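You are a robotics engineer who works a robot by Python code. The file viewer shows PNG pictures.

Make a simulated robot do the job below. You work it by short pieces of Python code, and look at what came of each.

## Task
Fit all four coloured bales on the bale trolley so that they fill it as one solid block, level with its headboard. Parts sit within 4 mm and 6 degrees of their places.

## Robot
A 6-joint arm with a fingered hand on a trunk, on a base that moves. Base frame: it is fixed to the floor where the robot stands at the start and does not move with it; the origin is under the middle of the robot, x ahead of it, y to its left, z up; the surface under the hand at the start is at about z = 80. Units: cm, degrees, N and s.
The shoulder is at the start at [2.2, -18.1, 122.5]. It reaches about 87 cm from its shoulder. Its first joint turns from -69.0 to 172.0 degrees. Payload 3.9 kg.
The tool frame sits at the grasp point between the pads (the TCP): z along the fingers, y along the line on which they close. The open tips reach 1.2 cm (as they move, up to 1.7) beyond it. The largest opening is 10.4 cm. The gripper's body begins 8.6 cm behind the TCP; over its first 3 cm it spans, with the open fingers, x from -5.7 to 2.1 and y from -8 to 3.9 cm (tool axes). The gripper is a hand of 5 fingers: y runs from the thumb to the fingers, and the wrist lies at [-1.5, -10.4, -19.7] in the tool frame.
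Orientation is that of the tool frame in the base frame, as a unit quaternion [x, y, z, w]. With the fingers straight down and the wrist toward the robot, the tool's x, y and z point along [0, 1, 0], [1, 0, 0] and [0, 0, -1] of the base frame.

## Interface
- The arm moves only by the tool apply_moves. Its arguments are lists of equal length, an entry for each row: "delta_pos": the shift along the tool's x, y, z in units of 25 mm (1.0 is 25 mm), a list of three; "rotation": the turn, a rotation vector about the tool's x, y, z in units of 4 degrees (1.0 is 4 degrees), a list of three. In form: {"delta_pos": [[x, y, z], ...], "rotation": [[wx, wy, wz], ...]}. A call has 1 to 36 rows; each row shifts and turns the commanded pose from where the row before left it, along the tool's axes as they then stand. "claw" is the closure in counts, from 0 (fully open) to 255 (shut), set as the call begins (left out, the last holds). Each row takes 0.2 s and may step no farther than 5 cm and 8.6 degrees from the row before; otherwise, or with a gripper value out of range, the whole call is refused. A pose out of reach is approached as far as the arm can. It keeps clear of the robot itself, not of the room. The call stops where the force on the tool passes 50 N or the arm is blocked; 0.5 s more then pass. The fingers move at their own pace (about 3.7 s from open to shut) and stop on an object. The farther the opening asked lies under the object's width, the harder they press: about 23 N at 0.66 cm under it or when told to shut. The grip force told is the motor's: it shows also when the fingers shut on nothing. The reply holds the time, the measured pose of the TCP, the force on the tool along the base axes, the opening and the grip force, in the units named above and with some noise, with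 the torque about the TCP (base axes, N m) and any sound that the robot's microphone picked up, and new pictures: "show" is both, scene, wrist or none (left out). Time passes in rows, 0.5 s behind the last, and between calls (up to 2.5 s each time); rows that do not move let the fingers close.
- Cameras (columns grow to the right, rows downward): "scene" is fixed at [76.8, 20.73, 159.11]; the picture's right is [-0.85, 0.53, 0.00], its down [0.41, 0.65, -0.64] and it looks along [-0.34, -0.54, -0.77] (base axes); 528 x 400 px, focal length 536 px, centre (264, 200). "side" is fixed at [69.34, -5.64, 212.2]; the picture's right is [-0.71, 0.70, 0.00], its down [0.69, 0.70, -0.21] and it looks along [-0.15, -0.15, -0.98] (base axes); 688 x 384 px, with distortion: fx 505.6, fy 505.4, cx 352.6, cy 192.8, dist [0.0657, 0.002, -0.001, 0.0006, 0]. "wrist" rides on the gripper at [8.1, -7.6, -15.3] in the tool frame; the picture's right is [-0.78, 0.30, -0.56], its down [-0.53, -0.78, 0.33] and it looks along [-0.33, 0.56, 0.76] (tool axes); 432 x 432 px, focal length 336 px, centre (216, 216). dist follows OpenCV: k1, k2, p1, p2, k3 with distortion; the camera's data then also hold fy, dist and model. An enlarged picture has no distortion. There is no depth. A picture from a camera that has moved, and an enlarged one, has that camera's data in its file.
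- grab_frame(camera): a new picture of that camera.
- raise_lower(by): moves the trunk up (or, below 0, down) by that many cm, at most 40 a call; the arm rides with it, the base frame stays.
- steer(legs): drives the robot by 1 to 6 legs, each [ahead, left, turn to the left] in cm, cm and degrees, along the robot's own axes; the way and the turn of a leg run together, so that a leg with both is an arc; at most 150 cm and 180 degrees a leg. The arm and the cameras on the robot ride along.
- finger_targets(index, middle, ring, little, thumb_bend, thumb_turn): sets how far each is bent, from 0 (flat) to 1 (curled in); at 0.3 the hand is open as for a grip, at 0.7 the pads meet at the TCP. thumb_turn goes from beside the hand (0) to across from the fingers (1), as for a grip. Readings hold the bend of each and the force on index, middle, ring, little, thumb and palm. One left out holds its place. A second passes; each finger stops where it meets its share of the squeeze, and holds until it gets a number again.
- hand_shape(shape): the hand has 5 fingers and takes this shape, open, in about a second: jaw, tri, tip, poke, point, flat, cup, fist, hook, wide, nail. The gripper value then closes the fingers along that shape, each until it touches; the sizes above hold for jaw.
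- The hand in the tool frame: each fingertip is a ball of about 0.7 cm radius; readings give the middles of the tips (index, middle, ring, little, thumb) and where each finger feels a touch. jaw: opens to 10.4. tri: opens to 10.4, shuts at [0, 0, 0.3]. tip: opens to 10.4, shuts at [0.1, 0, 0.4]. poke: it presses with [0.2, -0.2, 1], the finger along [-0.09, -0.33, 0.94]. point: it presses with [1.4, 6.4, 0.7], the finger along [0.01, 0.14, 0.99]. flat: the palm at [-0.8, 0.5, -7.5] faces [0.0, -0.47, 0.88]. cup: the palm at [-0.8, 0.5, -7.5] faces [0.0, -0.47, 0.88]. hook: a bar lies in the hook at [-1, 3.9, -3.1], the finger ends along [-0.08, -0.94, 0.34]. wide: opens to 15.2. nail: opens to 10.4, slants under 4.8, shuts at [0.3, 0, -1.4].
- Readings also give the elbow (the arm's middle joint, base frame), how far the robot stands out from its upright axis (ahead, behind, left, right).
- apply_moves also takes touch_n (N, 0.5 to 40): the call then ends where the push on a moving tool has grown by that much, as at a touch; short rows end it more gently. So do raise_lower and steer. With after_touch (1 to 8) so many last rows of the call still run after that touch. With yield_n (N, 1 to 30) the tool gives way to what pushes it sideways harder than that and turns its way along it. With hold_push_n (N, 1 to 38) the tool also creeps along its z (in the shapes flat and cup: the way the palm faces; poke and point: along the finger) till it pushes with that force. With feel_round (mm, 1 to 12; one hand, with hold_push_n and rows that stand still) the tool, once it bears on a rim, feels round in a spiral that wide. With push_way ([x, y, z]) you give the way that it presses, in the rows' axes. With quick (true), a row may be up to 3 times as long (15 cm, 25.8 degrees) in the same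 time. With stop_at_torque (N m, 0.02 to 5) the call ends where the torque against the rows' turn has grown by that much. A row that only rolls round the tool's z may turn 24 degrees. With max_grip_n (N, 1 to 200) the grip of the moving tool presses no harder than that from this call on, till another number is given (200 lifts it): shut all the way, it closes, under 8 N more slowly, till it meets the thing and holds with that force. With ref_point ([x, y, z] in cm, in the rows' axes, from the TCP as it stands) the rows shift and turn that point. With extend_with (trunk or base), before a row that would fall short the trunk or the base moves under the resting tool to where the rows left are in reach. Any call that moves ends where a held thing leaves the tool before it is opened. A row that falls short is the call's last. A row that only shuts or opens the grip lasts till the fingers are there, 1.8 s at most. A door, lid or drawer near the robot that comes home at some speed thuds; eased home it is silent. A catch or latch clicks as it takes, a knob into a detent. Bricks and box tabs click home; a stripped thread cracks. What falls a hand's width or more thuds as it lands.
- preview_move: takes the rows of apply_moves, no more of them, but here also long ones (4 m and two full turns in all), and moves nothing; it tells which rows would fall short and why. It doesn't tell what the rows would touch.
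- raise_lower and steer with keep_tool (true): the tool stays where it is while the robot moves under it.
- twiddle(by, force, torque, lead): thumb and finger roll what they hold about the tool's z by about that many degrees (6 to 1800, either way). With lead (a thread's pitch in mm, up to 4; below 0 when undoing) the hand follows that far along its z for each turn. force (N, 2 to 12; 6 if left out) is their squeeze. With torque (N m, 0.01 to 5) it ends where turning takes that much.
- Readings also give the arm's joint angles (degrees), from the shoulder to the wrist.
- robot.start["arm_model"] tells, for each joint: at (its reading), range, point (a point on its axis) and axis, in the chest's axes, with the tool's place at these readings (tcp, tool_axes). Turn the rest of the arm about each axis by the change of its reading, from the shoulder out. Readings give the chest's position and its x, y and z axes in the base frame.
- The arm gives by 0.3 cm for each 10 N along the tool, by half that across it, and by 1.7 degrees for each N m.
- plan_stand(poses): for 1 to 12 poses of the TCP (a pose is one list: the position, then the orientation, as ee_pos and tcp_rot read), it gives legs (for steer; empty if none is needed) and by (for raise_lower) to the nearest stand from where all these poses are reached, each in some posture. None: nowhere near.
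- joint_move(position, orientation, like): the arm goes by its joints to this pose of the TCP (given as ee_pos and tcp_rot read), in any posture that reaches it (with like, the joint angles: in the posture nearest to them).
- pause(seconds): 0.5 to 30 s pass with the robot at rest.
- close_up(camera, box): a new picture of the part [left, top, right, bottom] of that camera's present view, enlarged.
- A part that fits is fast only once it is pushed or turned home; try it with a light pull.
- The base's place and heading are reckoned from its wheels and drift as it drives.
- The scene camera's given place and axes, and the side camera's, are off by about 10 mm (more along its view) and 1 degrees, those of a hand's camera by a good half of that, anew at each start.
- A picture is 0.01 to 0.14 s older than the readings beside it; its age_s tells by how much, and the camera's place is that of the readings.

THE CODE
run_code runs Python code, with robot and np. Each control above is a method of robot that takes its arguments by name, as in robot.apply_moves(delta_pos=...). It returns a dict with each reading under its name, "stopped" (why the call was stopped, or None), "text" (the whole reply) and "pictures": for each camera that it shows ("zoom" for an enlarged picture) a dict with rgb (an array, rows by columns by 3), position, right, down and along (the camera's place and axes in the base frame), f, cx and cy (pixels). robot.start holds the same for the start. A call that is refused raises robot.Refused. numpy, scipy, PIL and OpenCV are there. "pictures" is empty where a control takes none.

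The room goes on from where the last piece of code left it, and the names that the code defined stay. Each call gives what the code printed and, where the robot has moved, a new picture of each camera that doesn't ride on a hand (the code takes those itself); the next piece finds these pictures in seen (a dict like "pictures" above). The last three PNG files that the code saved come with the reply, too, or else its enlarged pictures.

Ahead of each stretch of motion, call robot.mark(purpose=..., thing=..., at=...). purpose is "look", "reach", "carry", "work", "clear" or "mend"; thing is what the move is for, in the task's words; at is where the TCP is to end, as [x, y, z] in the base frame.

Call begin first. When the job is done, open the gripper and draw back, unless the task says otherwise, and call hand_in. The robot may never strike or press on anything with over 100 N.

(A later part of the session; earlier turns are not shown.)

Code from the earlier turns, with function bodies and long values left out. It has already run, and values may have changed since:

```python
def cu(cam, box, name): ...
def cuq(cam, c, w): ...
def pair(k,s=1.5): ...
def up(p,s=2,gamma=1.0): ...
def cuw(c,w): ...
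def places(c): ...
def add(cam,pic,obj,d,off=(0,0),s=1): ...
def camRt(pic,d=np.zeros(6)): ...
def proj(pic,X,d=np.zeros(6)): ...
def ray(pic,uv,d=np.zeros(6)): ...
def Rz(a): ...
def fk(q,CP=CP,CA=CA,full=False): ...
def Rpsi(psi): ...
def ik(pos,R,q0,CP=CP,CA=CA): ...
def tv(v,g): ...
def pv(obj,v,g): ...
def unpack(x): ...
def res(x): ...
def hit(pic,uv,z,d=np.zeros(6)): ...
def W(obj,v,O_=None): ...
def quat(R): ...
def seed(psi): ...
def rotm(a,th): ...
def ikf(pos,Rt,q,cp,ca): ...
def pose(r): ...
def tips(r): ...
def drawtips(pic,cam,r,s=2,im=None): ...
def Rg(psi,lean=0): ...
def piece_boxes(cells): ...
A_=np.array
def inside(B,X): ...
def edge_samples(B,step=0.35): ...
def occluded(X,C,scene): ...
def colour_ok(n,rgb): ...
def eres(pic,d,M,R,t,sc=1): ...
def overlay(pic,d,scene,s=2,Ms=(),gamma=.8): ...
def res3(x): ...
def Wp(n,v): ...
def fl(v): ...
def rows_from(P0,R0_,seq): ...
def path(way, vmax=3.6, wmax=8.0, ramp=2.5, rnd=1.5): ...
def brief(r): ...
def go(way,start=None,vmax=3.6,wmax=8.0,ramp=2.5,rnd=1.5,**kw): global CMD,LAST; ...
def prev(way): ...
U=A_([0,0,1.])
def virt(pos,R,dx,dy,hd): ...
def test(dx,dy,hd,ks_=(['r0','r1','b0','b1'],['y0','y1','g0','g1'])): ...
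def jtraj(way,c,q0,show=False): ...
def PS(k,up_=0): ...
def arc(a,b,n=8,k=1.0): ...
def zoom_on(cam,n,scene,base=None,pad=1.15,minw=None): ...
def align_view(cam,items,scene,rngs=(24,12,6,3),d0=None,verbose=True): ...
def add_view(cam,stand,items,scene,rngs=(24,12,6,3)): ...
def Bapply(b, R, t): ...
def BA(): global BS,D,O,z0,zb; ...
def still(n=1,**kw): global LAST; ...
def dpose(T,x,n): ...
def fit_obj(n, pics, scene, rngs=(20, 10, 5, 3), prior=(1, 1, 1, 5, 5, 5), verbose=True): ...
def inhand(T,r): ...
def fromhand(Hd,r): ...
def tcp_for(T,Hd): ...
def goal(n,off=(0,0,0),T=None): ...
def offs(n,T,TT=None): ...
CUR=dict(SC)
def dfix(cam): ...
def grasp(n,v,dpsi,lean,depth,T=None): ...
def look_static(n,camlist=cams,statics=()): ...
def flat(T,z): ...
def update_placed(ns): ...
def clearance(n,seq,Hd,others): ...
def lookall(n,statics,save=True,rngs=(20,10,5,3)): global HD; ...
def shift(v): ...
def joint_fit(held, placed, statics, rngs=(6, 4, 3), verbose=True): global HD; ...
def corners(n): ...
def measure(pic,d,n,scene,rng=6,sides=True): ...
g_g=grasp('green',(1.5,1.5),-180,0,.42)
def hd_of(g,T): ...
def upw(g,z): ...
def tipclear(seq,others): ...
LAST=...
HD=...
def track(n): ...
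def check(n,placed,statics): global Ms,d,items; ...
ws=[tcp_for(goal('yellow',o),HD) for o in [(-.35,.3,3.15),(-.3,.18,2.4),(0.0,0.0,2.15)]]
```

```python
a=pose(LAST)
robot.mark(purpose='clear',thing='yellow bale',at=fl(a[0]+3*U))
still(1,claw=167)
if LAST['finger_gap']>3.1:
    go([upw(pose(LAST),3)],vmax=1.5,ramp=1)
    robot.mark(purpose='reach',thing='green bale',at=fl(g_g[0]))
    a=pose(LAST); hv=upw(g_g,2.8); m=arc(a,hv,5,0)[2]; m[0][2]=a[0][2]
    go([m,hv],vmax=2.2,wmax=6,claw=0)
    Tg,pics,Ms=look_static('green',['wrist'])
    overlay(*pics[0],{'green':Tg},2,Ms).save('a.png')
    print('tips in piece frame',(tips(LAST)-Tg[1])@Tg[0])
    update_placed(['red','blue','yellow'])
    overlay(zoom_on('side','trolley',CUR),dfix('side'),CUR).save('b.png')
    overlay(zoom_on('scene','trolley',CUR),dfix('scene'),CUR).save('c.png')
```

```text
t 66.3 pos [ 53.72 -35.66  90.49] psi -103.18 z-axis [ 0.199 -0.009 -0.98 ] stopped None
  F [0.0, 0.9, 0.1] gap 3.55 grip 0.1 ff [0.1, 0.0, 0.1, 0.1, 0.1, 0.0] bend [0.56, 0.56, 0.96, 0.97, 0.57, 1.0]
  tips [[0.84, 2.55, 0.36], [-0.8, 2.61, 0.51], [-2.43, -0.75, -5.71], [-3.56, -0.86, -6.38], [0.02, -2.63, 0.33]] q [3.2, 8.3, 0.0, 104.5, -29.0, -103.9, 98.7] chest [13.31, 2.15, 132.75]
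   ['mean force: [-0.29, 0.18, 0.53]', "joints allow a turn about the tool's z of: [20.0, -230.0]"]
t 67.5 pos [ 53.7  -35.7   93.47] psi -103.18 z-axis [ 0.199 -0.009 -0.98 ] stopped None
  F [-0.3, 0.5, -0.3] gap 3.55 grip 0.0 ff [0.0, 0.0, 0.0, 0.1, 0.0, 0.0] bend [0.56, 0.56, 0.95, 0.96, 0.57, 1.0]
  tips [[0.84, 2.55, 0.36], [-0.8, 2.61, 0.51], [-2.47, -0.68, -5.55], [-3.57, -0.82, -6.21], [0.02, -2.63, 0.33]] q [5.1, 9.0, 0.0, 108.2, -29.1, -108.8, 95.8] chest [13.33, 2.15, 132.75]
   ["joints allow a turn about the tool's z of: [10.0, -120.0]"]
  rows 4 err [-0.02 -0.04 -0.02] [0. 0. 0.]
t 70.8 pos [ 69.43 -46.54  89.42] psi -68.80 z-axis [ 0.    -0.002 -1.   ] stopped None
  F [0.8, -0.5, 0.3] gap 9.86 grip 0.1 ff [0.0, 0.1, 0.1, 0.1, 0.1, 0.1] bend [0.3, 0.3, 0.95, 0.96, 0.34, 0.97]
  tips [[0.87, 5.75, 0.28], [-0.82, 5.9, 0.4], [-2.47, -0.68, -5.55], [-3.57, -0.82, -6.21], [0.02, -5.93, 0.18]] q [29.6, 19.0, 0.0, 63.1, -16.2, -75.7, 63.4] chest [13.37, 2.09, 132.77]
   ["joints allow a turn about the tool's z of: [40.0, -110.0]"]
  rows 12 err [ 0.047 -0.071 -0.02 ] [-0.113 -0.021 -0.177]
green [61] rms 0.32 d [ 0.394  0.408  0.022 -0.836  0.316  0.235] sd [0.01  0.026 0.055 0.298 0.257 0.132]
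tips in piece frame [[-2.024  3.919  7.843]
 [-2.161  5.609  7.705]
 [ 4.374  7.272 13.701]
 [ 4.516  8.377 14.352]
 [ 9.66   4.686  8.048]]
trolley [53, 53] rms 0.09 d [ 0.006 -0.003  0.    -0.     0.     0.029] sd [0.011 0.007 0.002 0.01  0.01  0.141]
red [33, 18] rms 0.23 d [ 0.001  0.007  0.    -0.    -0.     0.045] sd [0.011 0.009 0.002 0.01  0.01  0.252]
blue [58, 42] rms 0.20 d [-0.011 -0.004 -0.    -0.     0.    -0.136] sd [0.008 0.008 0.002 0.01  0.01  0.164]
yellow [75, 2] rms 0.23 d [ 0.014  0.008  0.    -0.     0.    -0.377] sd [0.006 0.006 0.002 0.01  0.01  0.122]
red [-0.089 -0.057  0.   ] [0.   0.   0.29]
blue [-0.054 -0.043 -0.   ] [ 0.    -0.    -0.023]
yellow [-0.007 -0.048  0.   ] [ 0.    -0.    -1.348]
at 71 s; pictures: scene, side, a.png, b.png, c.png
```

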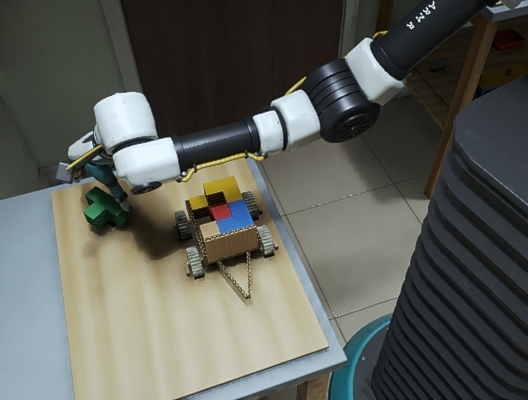

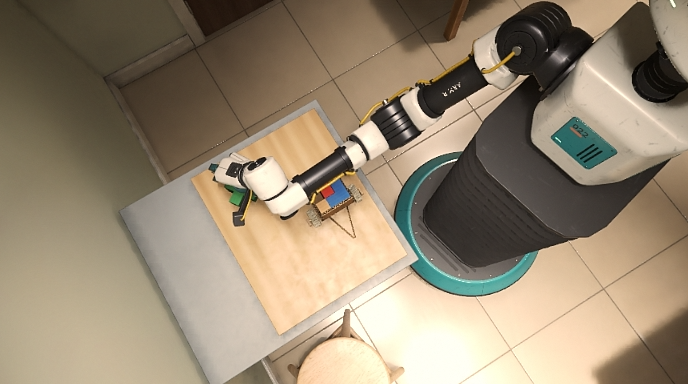

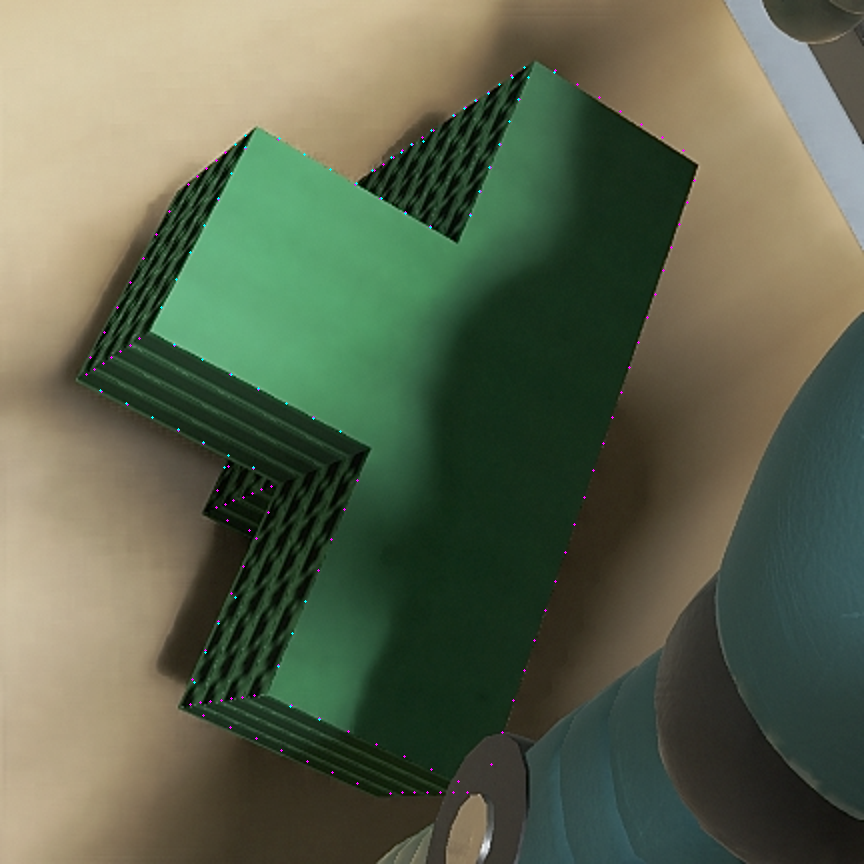

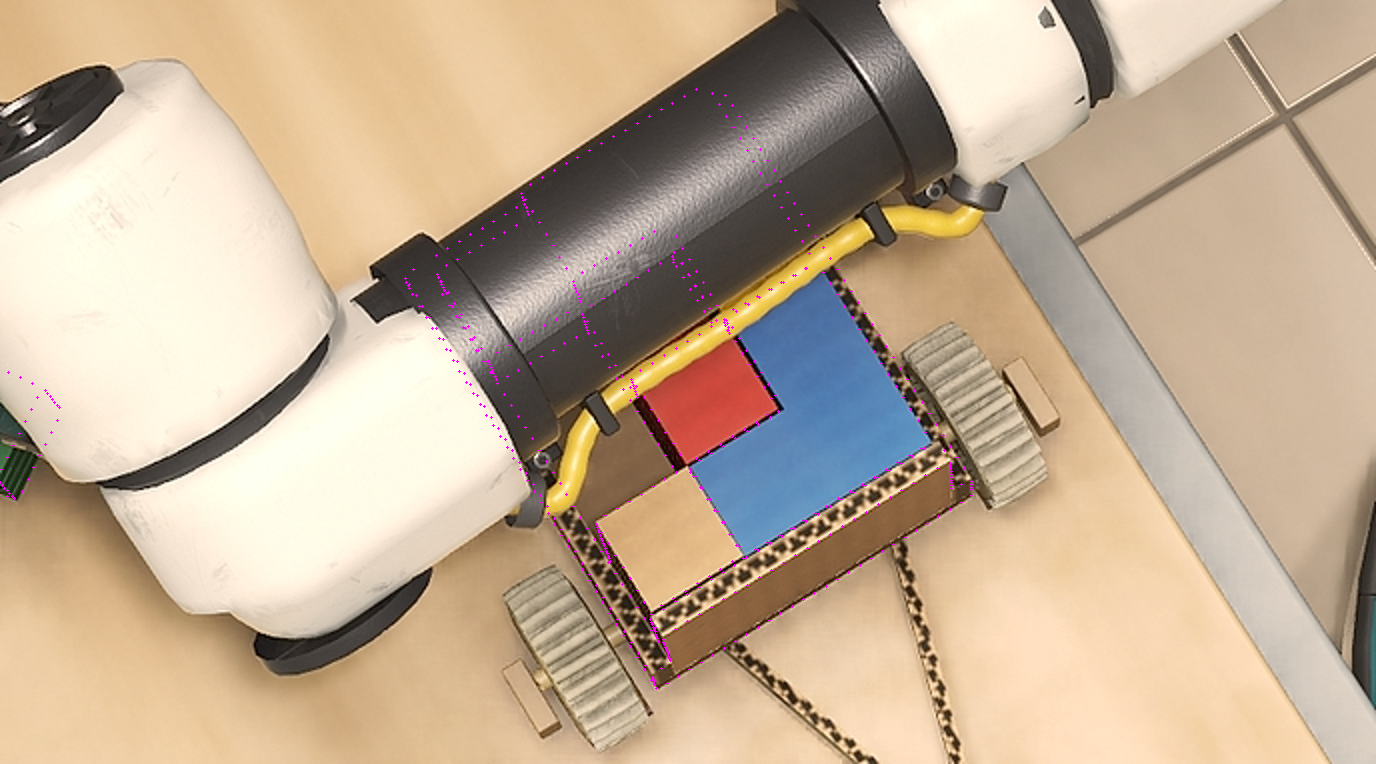

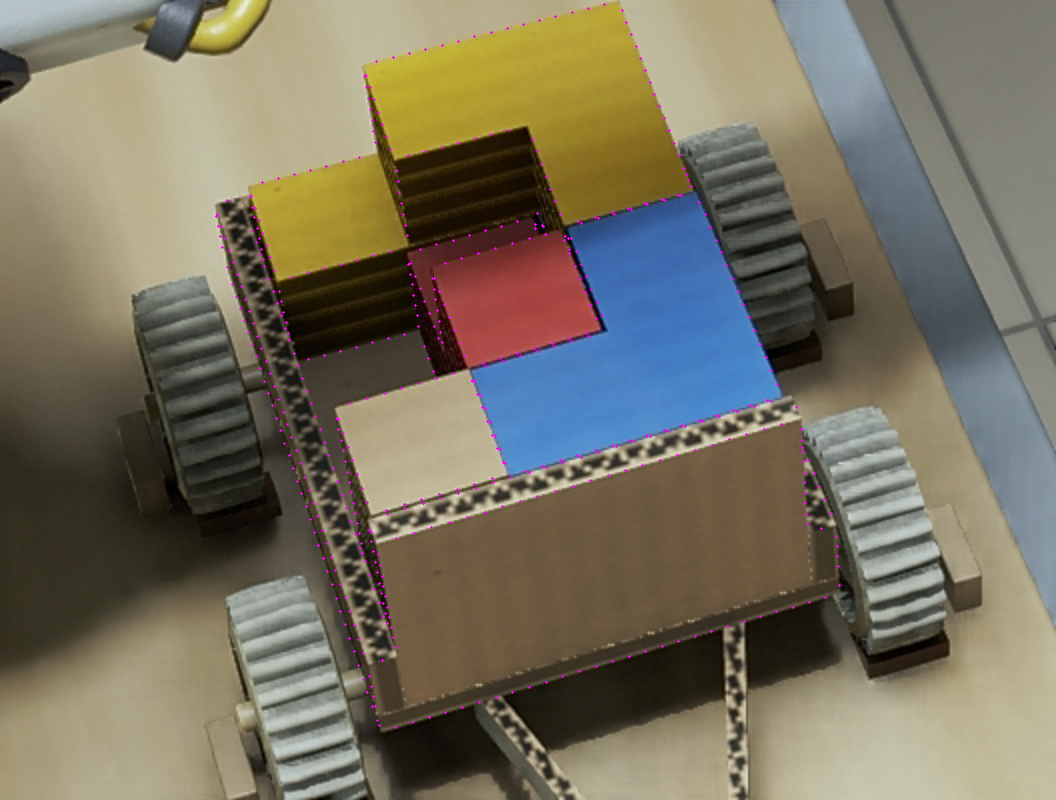

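```python
Tg,Ms=fit_obj('green',pics,dict(CUR,green=flat(Tg,Tg[1][2])),(10,5,3),(1,1,1,.15,.15,3)); tp=(tips(LAST)-Tg[1])@Tg[0]; print(tp)
dv=A_([4.2-((tp[0,0]+tp[1,0])/2+tp[4,0]-.1)/2,4.2-(tp[0,1]+tp[1,1]+tp[4,1])/3,5.12-(tp[0,2]+tp[1,2])/2]); print(dv)
t,R=pose(LAST); dw=Tg[0]@dv
go([(t+[dw[0],dw[1],-.8],g_g[1]),(t+dw,g_g[1])],vmax=1.0,ramp=1,rnd=.5,touch_n=5)
Tg2,pics,Ms=look_static('green',['wrist']); Tg2,Ms=fit_obj('green',pics,dict(CUR,green=flat(Tg2,Tg2[1][2])),(10,5,3),(1,1,1,.15,.15,3)); tp=(tips(LAST)-Tg2[1])@Tg2[0]; print(tp)
overlay(*pics[0],{'green':Tg2},2,Ms).save('a.png')
```

```text
green [66] rms 0.25 d [ 0.029  0.08  -0.007 -0.352  0.029 -0.151] sd [0.007 0.023 0.044 0.302 0.12  0.113]
[[-2.023  3.889  7.879]
 [-2.165  5.58   7.754]
 [ 4.401  7.213 13.724]
 [ 4.544  8.314 14.382]
 [ 9.66   4.686  8.019]]
[ 0.467 -0.518 -2.696]
t 72.5 pos [ 69.59 -45.81  86.79] psi -68.80 z-axis [ 0.  0. -1.] stopped None
  F [1.0, -0.3, 0.3] gap 9.86 grip 0.1 ff [0.1, 0.0, 0.0, 0.0, 0.0, 0.0] bend [0.3, 0.3, 0.95, 0.96, 0.34, 0.97]
  tips [[0.87, 5.75, 0.28], [-0.82, 5.9, 0.4], [-2.47, -0.68, -5.55], [-3.57, -0.82, -6.21], [0.02, -5.93, 0.18]] q [30.0, 17.4, 0.0, 57.8, -18.3, -71.2, 65.6] chest [13.37, 2.1, 132.77]
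   ["joints allow a turn about the tool's z of: [40.0, -100.0]"]
  rows 4 err [-0.15   0.122  0.07 ] [ 0.     0.    -0.177]
green [53] rms 0.39 d [ 0.217  0.202  0.131 -0.971  0.503  0.181] sd [0.01  0.041 0.076 0.383 0.255 0.171]
green [53] rms 0.21 d [ 0.04   0.052 -0.052 -0.796  0.082 -0.201] sd [0.009 0.035 0.066 0.345 0.226 0.17 ]
[[-1.24   3.211  5.154]
 [-1.383  4.901  5.021]
 [ 5.127  6.571 11.042]
 [ 5.262  7.675 11.696]
 [10.441  4.03   5.393]]
at 72 s; pictures: scene, side, a.png
```

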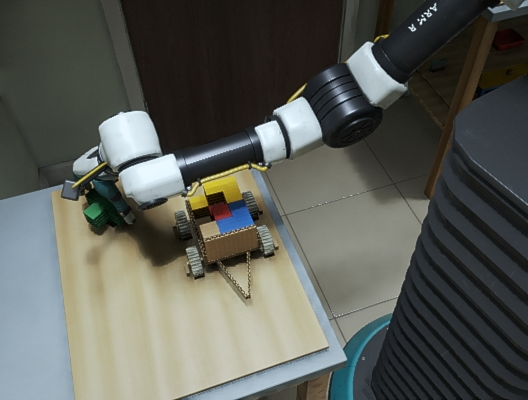

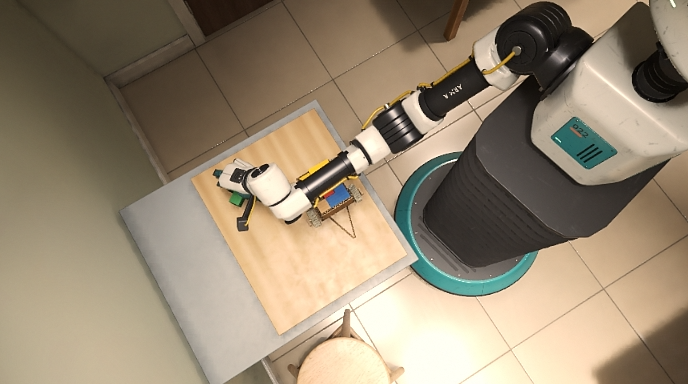

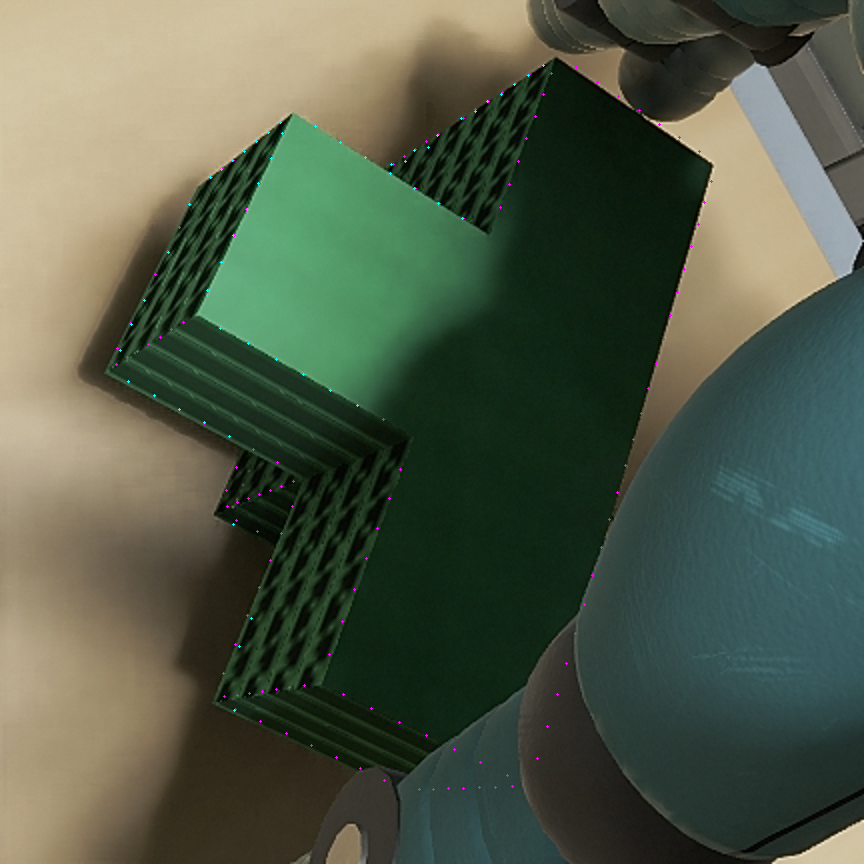

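```python
_m0=measure
def measure(pic,d,n,scene,rng=6,sides=True):
    if n in ('green','yellow'):
        if 'bright' not in pic: pic['bright']=dict(pic,rgb=np.clip(pic['rgb'].astype(float)*2.6,0,None))
        return _m0(pic['bright'],d,n,scene,rng,sides)
    return _m0(pic,d,n,scene,rng,sides)
Tg2,Ms=fit_obj('green',pics,dict(CUR,green=Tg2),(5,3)); tp=(tips(LAST)-Tg2[1])@Tg2[0]; print(tp,Tg2[0][2])
dv=A_([4.2-((tp[0,0]+tp[1,0])/2+tp[4,0]-.1)/2,4.2-(tp[0,1]+tp[1,1]+tp[4,1])/3,5.22-tp[4,2]]); print(dv)
t,R=pose(LAST); dw=Tg2[0]@(dv*[.7,.7,1])
dp,dr=rows_from(t,R,[(t+dw,R)]*8)
LAST=robot.apply_moves(delta_pos=dp,rotation=dr,claw=255,max_grip_n=10); brief(LAST)
Tg3,pics,Ms=look_static('green',['wrist']); HD=inhand(Tg3,LAST); print((tips(LAST)-Tg3[1])@Tg3[0])
overlay(*pics[0],{'green':Tg3},2,Ms).save('a.png')
a=pose(LAST); b=tcp_for(goal('green',(-.4,.15,6.7)),HD); zt=b[0][2]+.6
ar=arc((A_([*a[0][:2],zt]),a[1]),(A_([*b[0][:2],zt]),b[1]),10,0.4); ar[0][0][2]-=3; ar[1][0][2]-=1
way=[upw(a,4)]+ar[:-1]+[b]
prev(way+[tcp_for(goal('green',(0,0,1.2)),HD)])
print(clearance('green',path([a]+way,2.6,8),HD,['trolley','red','blue','yellow']))
```

```text
green [63] rms 0.44 d [-0.012 -0.02   0.    -0.181  0.393  0.171] sd [0.011 0.036 0.072 0.342 0.304 0.194]
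[[-1.227  3.224  5.152]
 [-1.365  4.913  5.007]
 [ 5.148  6.608 11.018]
 [ 5.286  7.716 11.665]
 [10.456  4.008  5.392]] [-0.013  0.014  1.   ]
[-0.33   0.152 -0.172]
t 74.5 pos [ 69.5  -46.16  86.54] psi -68.80 z-axis [ 0.  0. -1.] stopped None
  F [0.6, -0.6, -0.1] gap 7.87 grip 10.1 ff [5.5, 4.4, 0.0, 0.1, 9.8, 0.0] bend [0.38, 0.38, 1.0, 1.0, 0.42, 0.99]
  tips [[0.93, 4.9, 0.36], [-0.83, 4.98, 0.4], [-2.5, -0.63, -6.29], [-3.55, -0.68, -6.79], [-0.04, -4.4, 0.28]] q [30.0, 17.7, 0.0, 57.3, -18.0, -70.8, 65.6] chest [13.37, 2.09, 132.77]
   ['mean force: [-0.01, 0.01, -0.13]', 'touch: [[0.96, 4.47, 0.27], [-0.83, 4.42, 0.38], -, -, [-0.01, -3.98, 0.33]]', "joints allow a turn about the tool's z of: [40.0, -100.0]"]
green [65] rms 0.34 d [ 0.266  0.229 -0.015 -0.427  0.055  0.278] sd [0.007 0.022 0.042 0.263 0.181 0.153]
[[-0.685  3.424  4.953]
 [-0.751  5.184  4.906]
 [ 4.828  6.834 11.627]
 [ 4.883  7.886 12.123]
 [ 8.621  4.321  5.091]]
every row is in reach
fingertips at the last pose, as now bent (base frame): [[57.3, -28.3, 91.7], [59.0, -28.7, 91.7], [59.4, -34.4, 98.4], [60.5, -34.8, 98.9], [56.1, -37.6, 91.8]]
[10.0, 10.0, 9.9, 10.1, 10.5, 10.7, 10.8, 10.7, 10.4, 9.9, 9.4, 8.9, 8.2, 7.4, 6.6, 5.9, 5.3, 4.4, 3.0, 1.8, 1.4, 1.2, 1.1]
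at 75 s; pictures: scene, side, a.png
```

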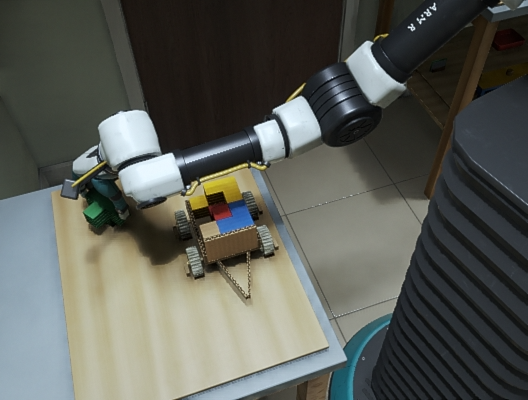

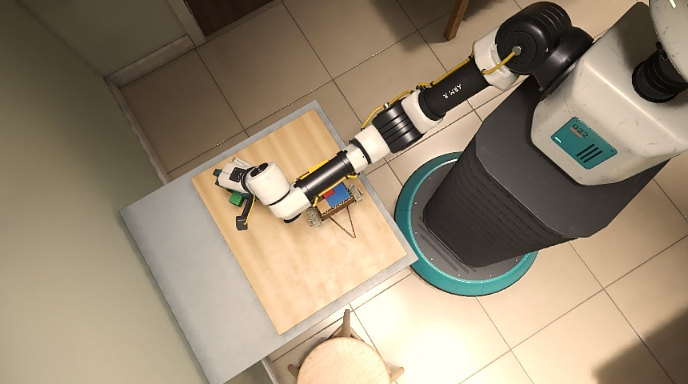

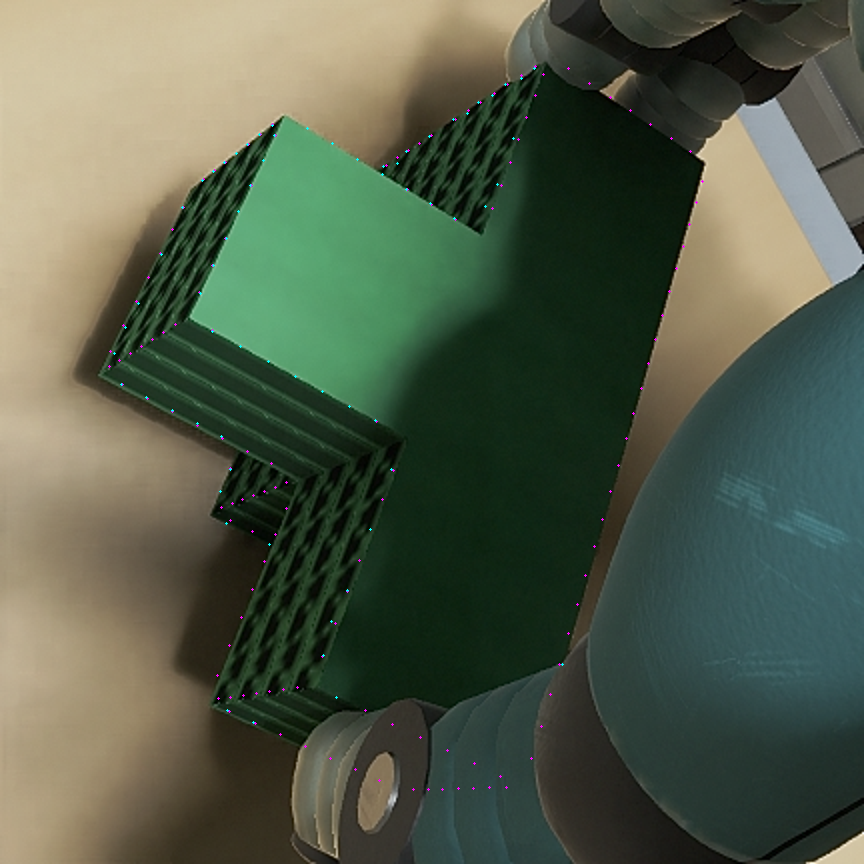

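```python
robot.mark(purpose='carry',thing='green bale',at=fl(tcp_for(goal('green',(0,0,1.4)),HD)[0]))
go(way,vmax=2.6,wmax=8)
measure=_m0
check('green',['red','blue','yellow'],[])
```

```text
t 79.7 pos [ 57.33 -33.65  97.52] psi 77.26 z-axis [-0.002 -0.002 -1.   ] stopped None
  F [-0.2, -0.6, 0.3] gap 7.86 grip 9.9 ff [5.5, 4.2, 0.0, 0.0, 9.6, 0.0] bend [0.38, 0.38, 1.0, 1.0, 0.42, 0.98]
  tips [[0.93, 4.9, 0.36], [-0.83, 4.98, 0.4], [-2.48, -0.38, -6.58], [-3.67, -0.59, -7.02], [0.1, -4.36, 0.28]] q [14.5, 47.9, 0.0, 99.5, 84.4, -95.0, -61.8] chest [13.19, 2.07, 132.69]
   ['touch: [[0.91, 4.38, 0.28], [-0.85, 4.48, 0.38], -, -, [0.13, -3.92, 0.32]]', "joints allow a turn about the tool's z of: [170.0, -20.0]"]
  rows 23 err [-0.035 -0.099  0.051] [ 0.222 -0.158  0.347]
green [26, 20] rms 0.22 d [ 0.156  0.243  0.103 -0.964  0.291 -0.244] sd [0.029 0.03  0.037 0.392 0.613 0.662]
rms 0.24 [('sc', 't', 53), ('sc', 'r', 23), ('sc', 'b', 58), ('sc', 'y', 38), ('sc', 'g', 25), ('si', 't', 49), ('si', 'r', 23), ('si', 'b', 51), ('si', 'y', 37), ('si', 'g', 20), ('wr', 't', 23), ('wr', 'r', 14), ('wr', 'b', 37), ('wr', 'y', 37), ('wr', 'g', 36)]
  trolley moved [-0.004 -0.002 -0.    -0.001  0.    -0.013] sd [0.011 0.006 0.002 0.01  0.01  0.133]
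  red moved [-0.01  -0.002 -0.    -0.     0.    -0.119] sd [0.008 0.008 0.002 0.01  0.01  0.328] [-0.082 -0.055  0.   ] [-0.     0.     0.184]
  blue moved [ 0.001  0.     0.    -0.     0.    -0.002] sd [0.007 0.007 0.002 0.01  0.01  0.14 ] [-0.058 -0.046  0.   ] [-0.     0.    -0.012]
  yellow moved [-0.007 -0.005  0.     0.     0.    -0.039] sd [0.007 0.008 0.002 0.01  0.01  0.156] [-0.006 -0.044  0.   ] [-0.001 -0.    -1.374]
  green moved [0.007 0.026 0.011 0.236 0.011 0.195] sd [0.019 0.017 0.028 0.359 0.439 0.273] [-0.492 -0.052  6.862] [ 0.524 -0.031  0.312]
[[ 1.     1.     0.    -0.47  -0.017  6.829]
 [ 1.     1.     1.    -0.472 -0.043  6.828]
 [-0.     1.     0.    -0.47  -0.032  6.827]
 [-0.     1.     1.    -0.472 -0.058  6.827]
 [ 2.     2.     1.    -0.487 -0.028  6.856]
 [ 1.     2.     0.    -0.486 -0.017  6.854]
 [ 1.     2.     1.    -0.487 -0.043  6.854]
 [-0.     2.     0.    -0.486 -0.033  6.853]
 [-0.     2.     1.    -0.487 -0.058  6.852]
 [ 2.     3.     1.    -0.502 -0.028  6.881]
 [ 1.     3.     0.    -0.501 -0.018  6.88 ]
 [ 1.     3.     1.    -0.502 -0.043  6.88 ]
 [ 0.     3.     0.    -0.501 -0.033  6.878]
 [ 0.     3.     1.    -0.502 -0.058  6.878]
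 [ 1.     4.     1.    -0.518 -0.043  6.905]
 [-0.     4.     1.    -0.517 -0.058  6.904]]
at 80 s; pictures: scene, side, scene.png, side.png, wrist.png
```

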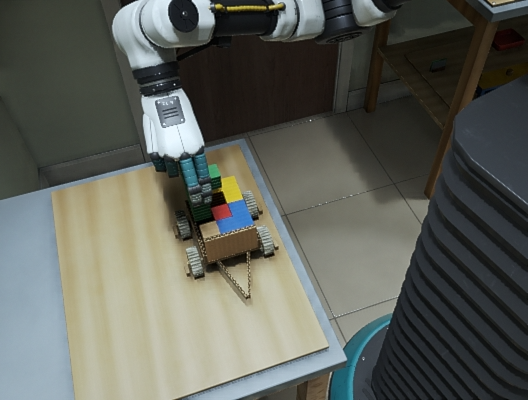

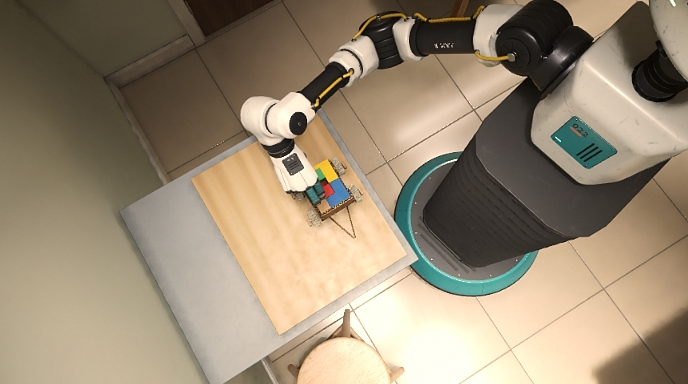

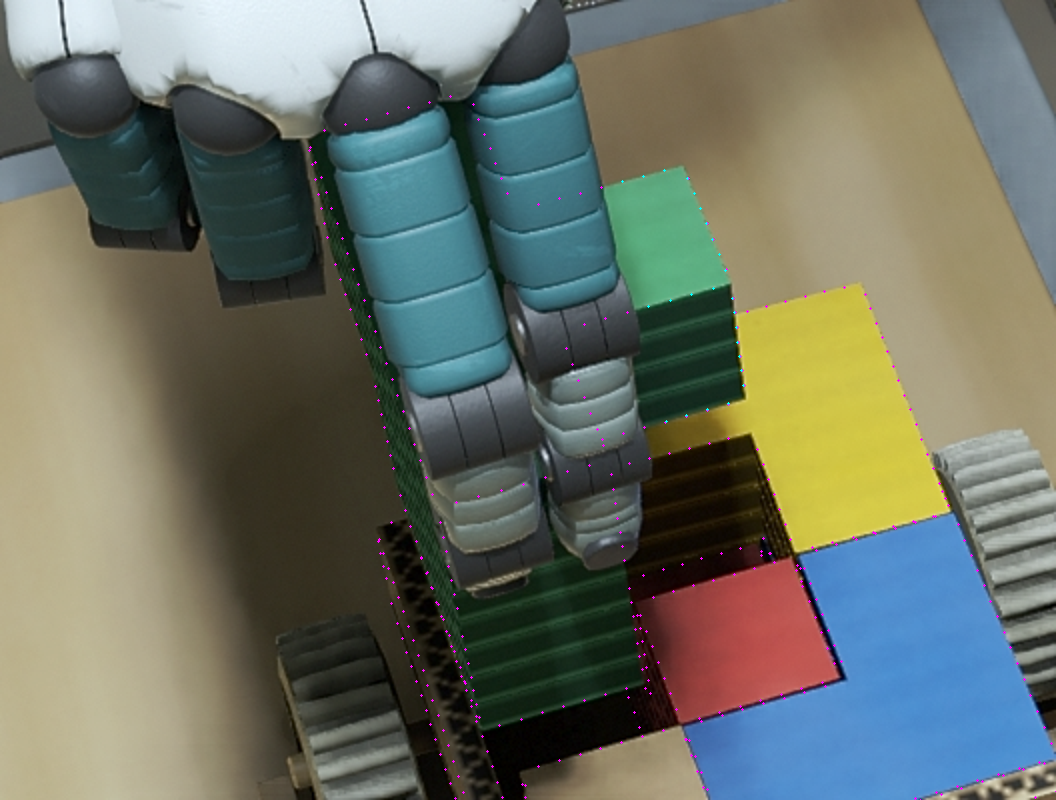

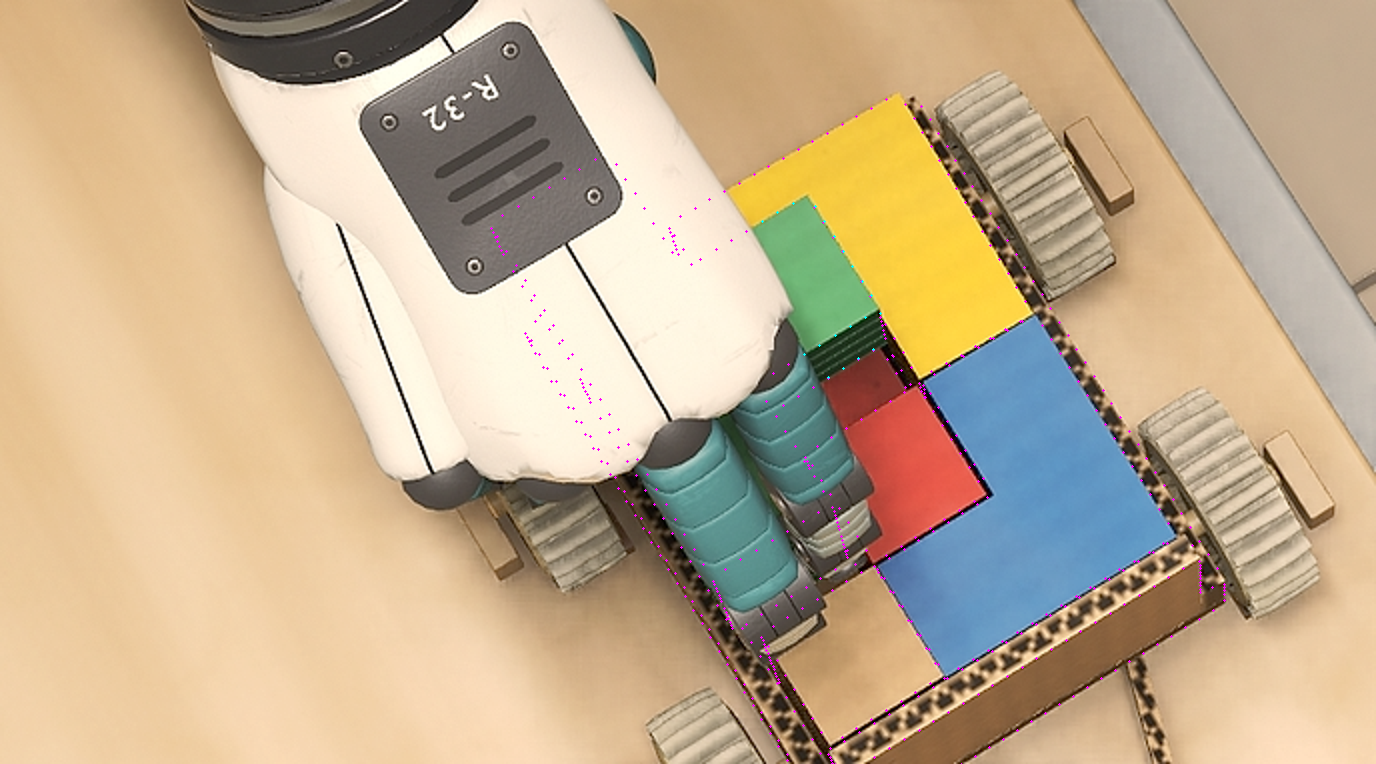

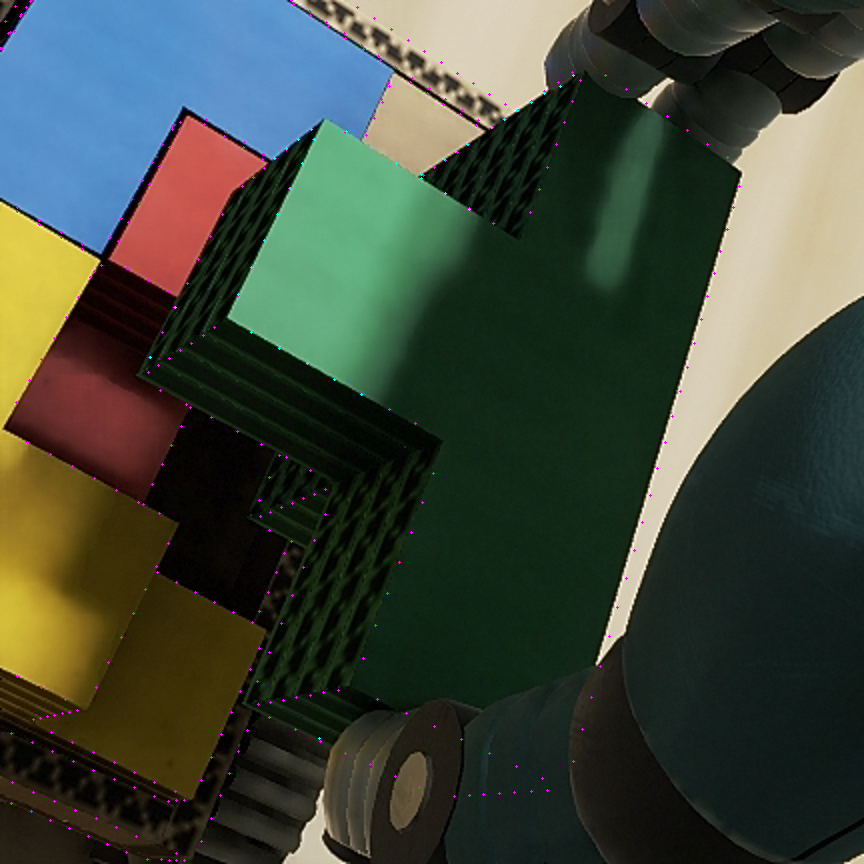

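```python
def measure(pic,d,n,scene,rng=6,sides=True):
    if n=='green':
        if 'bright' not in pic: pic['bright']=dict(pic,rgb=pic['rgb'].astype(float)*5.5)
        return _m0(pic['bright'],d,n,scene,rng,sides)
    return _m0(pic,d,n,scene,rng,sides)
d,items,Ms=joint_fit('green',['red','blue','yellow'],[],(4,3))
def gg(o,yaw=-.3): return tcp_for(dpose(goal('green',o),A_([0,0,0,0,0,yaw]),'green'),HD)
go([gg((-.45,.3,6.0)),gg((-.35,.2,4.6)),gg((-.25,0,3.25))],vmax=.45,wmax=.7,ramp=1,rnd=.7,touch_n=4)
check('green',['red','blue','yellow'],[])
```

```text
rms 0.27 [('sc', 't', 53), ('sc', 'r', 23), ('sc', 'b', 58), ('sc', 'y', 38), ('sc', 'g', 31), ('si', 't', 49), ('si', 'r', 23), ('si', 'b', 51), ('si', 'y', 37), ('si', 'g', 22), ('wr', 't', 35), ('wr', 'r', 14), ('wr', 'b', 36), ('wr', 'y', 49), ('wr', 'g', 33)]
  trolley moved [ 0.003 -0.002 -0.    -0.001  0.     0.044] sd [0.011 0.007 0.002 0.01  0.01  0.133]
  red moved [-0.002  0.002 -0.    -0.    -0.    -0.049] sd [0.008 0.009 0.002 0.01  0.01  0.34 ] [-0.077 -0.059  0.   ] [-0.001  0.     0.091]
  blue moved [-0.001  0.001  0.     0.    -0.    -0.002] sd [0.007 0.007 0.002 0.01  0.01  0.143] [-0.054 -0.051  0.001] [-0.001 -0.    -0.058]
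  yellow moved [ 0.003  0.006  0.    -0.001  0.     0.104] sd [0.007 0.007 0.002 0.01  0.01  0.149] [-0.    -0.053  0.   ] [-0.001 -0.    -1.315]
  green moved [-0.046 -0.114 -0.098 -1.83   0.629 -0.285] sd [0.016 0.022 0.025 0.371 0.352 0.285] [-0.469  0.07   6.752] [ 2.445 -0.251 -0.017]
t 82.4 pos [ 57.19 -33.67  94.07] psi 77.13 z-axis [ 0.01   0.037 -0.999] stopped None
  F [-0.8, -1.0, -0.1] gap 7.87 grip 10.0 ff [5.1, 4.3, 0.0, 0.0, 10.0, 0.0] bend [0.38, 0.38, 1.0, 1.0, 0.42, 0.99]
  tips [[0.91, 4.85, 0.47], [-0.83, 4.98, 0.4], [-2.48, -0.38, -6.58], [-3.67, -0.59, -7.02], [0.04, -4.47, 0.28]] q [12.4, 45.9, 0.0, 95.3, 84.0, -92.0, -67.3] chest [13.19, 2.06, 132.69]
   ['touch: [[0.91, 4.4, 0.26], [-0.85, 4.41, 0.38], -, -, [-0.04, -3.86, 0.28]]', "joints allow a turn about the tool's z of: [180.0, -20.0]"]
  rows 11 err [ 0.089 -0.049  0.08 ] [-0.102  0.072  0.155]
green [41, 6] rms 1.02 d [-0.014 -0.131 -0.302  2.583  5.029 -2.948] sd [0.025 0.043 0.053 0.606 0.54  0.283]
rms 0.33 [('sc', 't', 50), ('sc', 'r', 19), ('sc', 'b', 58), ('sc', 'y', 36), ('sc', 'g', 38), ('si', 't', 46), ('si', 'r', 20), ('si', 'b', 51), ('si', 'y', 41), ('si', 'g', 7), ('wr', 't', 24), ('wr', 'r', 15), ('wr', 'b', 43), ('wr', 'y', 36), ('wr', 'g', 34)]
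  trolley moved [-0.003  0.048 -0.001 -0.001  0.     0.107] sd [0.012 0.008 0.003 0.01  0.01  0.156]
  red moved [-0.004  0.043  0.    -0.    -0.     0.199] sd [0.009 0.01  0.002 0.01  0.01  0.395] [-0.078 -0.056  0.001] [-0.002  0.     0.183]
  blue moved [-0.002  0.039 -0.    -0.001  0.001  0.045] sd [0.007 0.008 0.002 0.01  0.01  0.149] [-0.056 -0.047  0.001] [-0.002 -0.    -0.12 ]
  yellow moved [-0.007  0.026  0.     0.     0.    -0.094] sd [0.007 0.009 0.002 0.01  0.01  0.165] [ 0.008 -0.033  0.001] [-0.002 -0.001 -1.516]
  green moved [-0.006  0.037  0.062 -0.347 -0.917  0.665] sd [0.015 0.021 0.026 0.401 0.404 0.244] [-0.37   0.196  3.069] [-1.163 -4.557 -2.525]
[[ 1.     1.     0.    -0.283  0.088  3.224]
 [ 1.     1.     1.    -0.504  0.149  3.215]
 [-0.     1.    -0.    -0.271  0.209  3.   ]
 [-0.     1.     1.    -0.493  0.27   2.991]
 [ 2.     2.     1.    -0.39   0.025  3.386]
 [ 1.     2.    -0.    -0.158  0.084  3.172]
 [ 1.     2.     1.    -0.379  0.146  3.163]
 [-0.     2.    -0.    -0.146  0.205  2.949]
 [-0.     2.     1.    -0.367  0.267  2.939]
 [ 2.     3.     1.    -0.265  0.022  3.335]
 [ 1.     3.     0.    -0.032  0.081  3.12 ]
 [ 1.     3.     1.    -0.253  0.143  3.111]
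 [-0.     3.    -0.    -0.02   0.202  2.897]
 [ 0.     3.     1.    -0.242  0.264  2.887]
 [ 1.     4.     1.    -0.128  0.139  3.059]
 [-0.     4.     1.    -0.116  0.26   2.835]]
at 82 s; pictures: scene, side, scene.png, side.png, wrist.png
```

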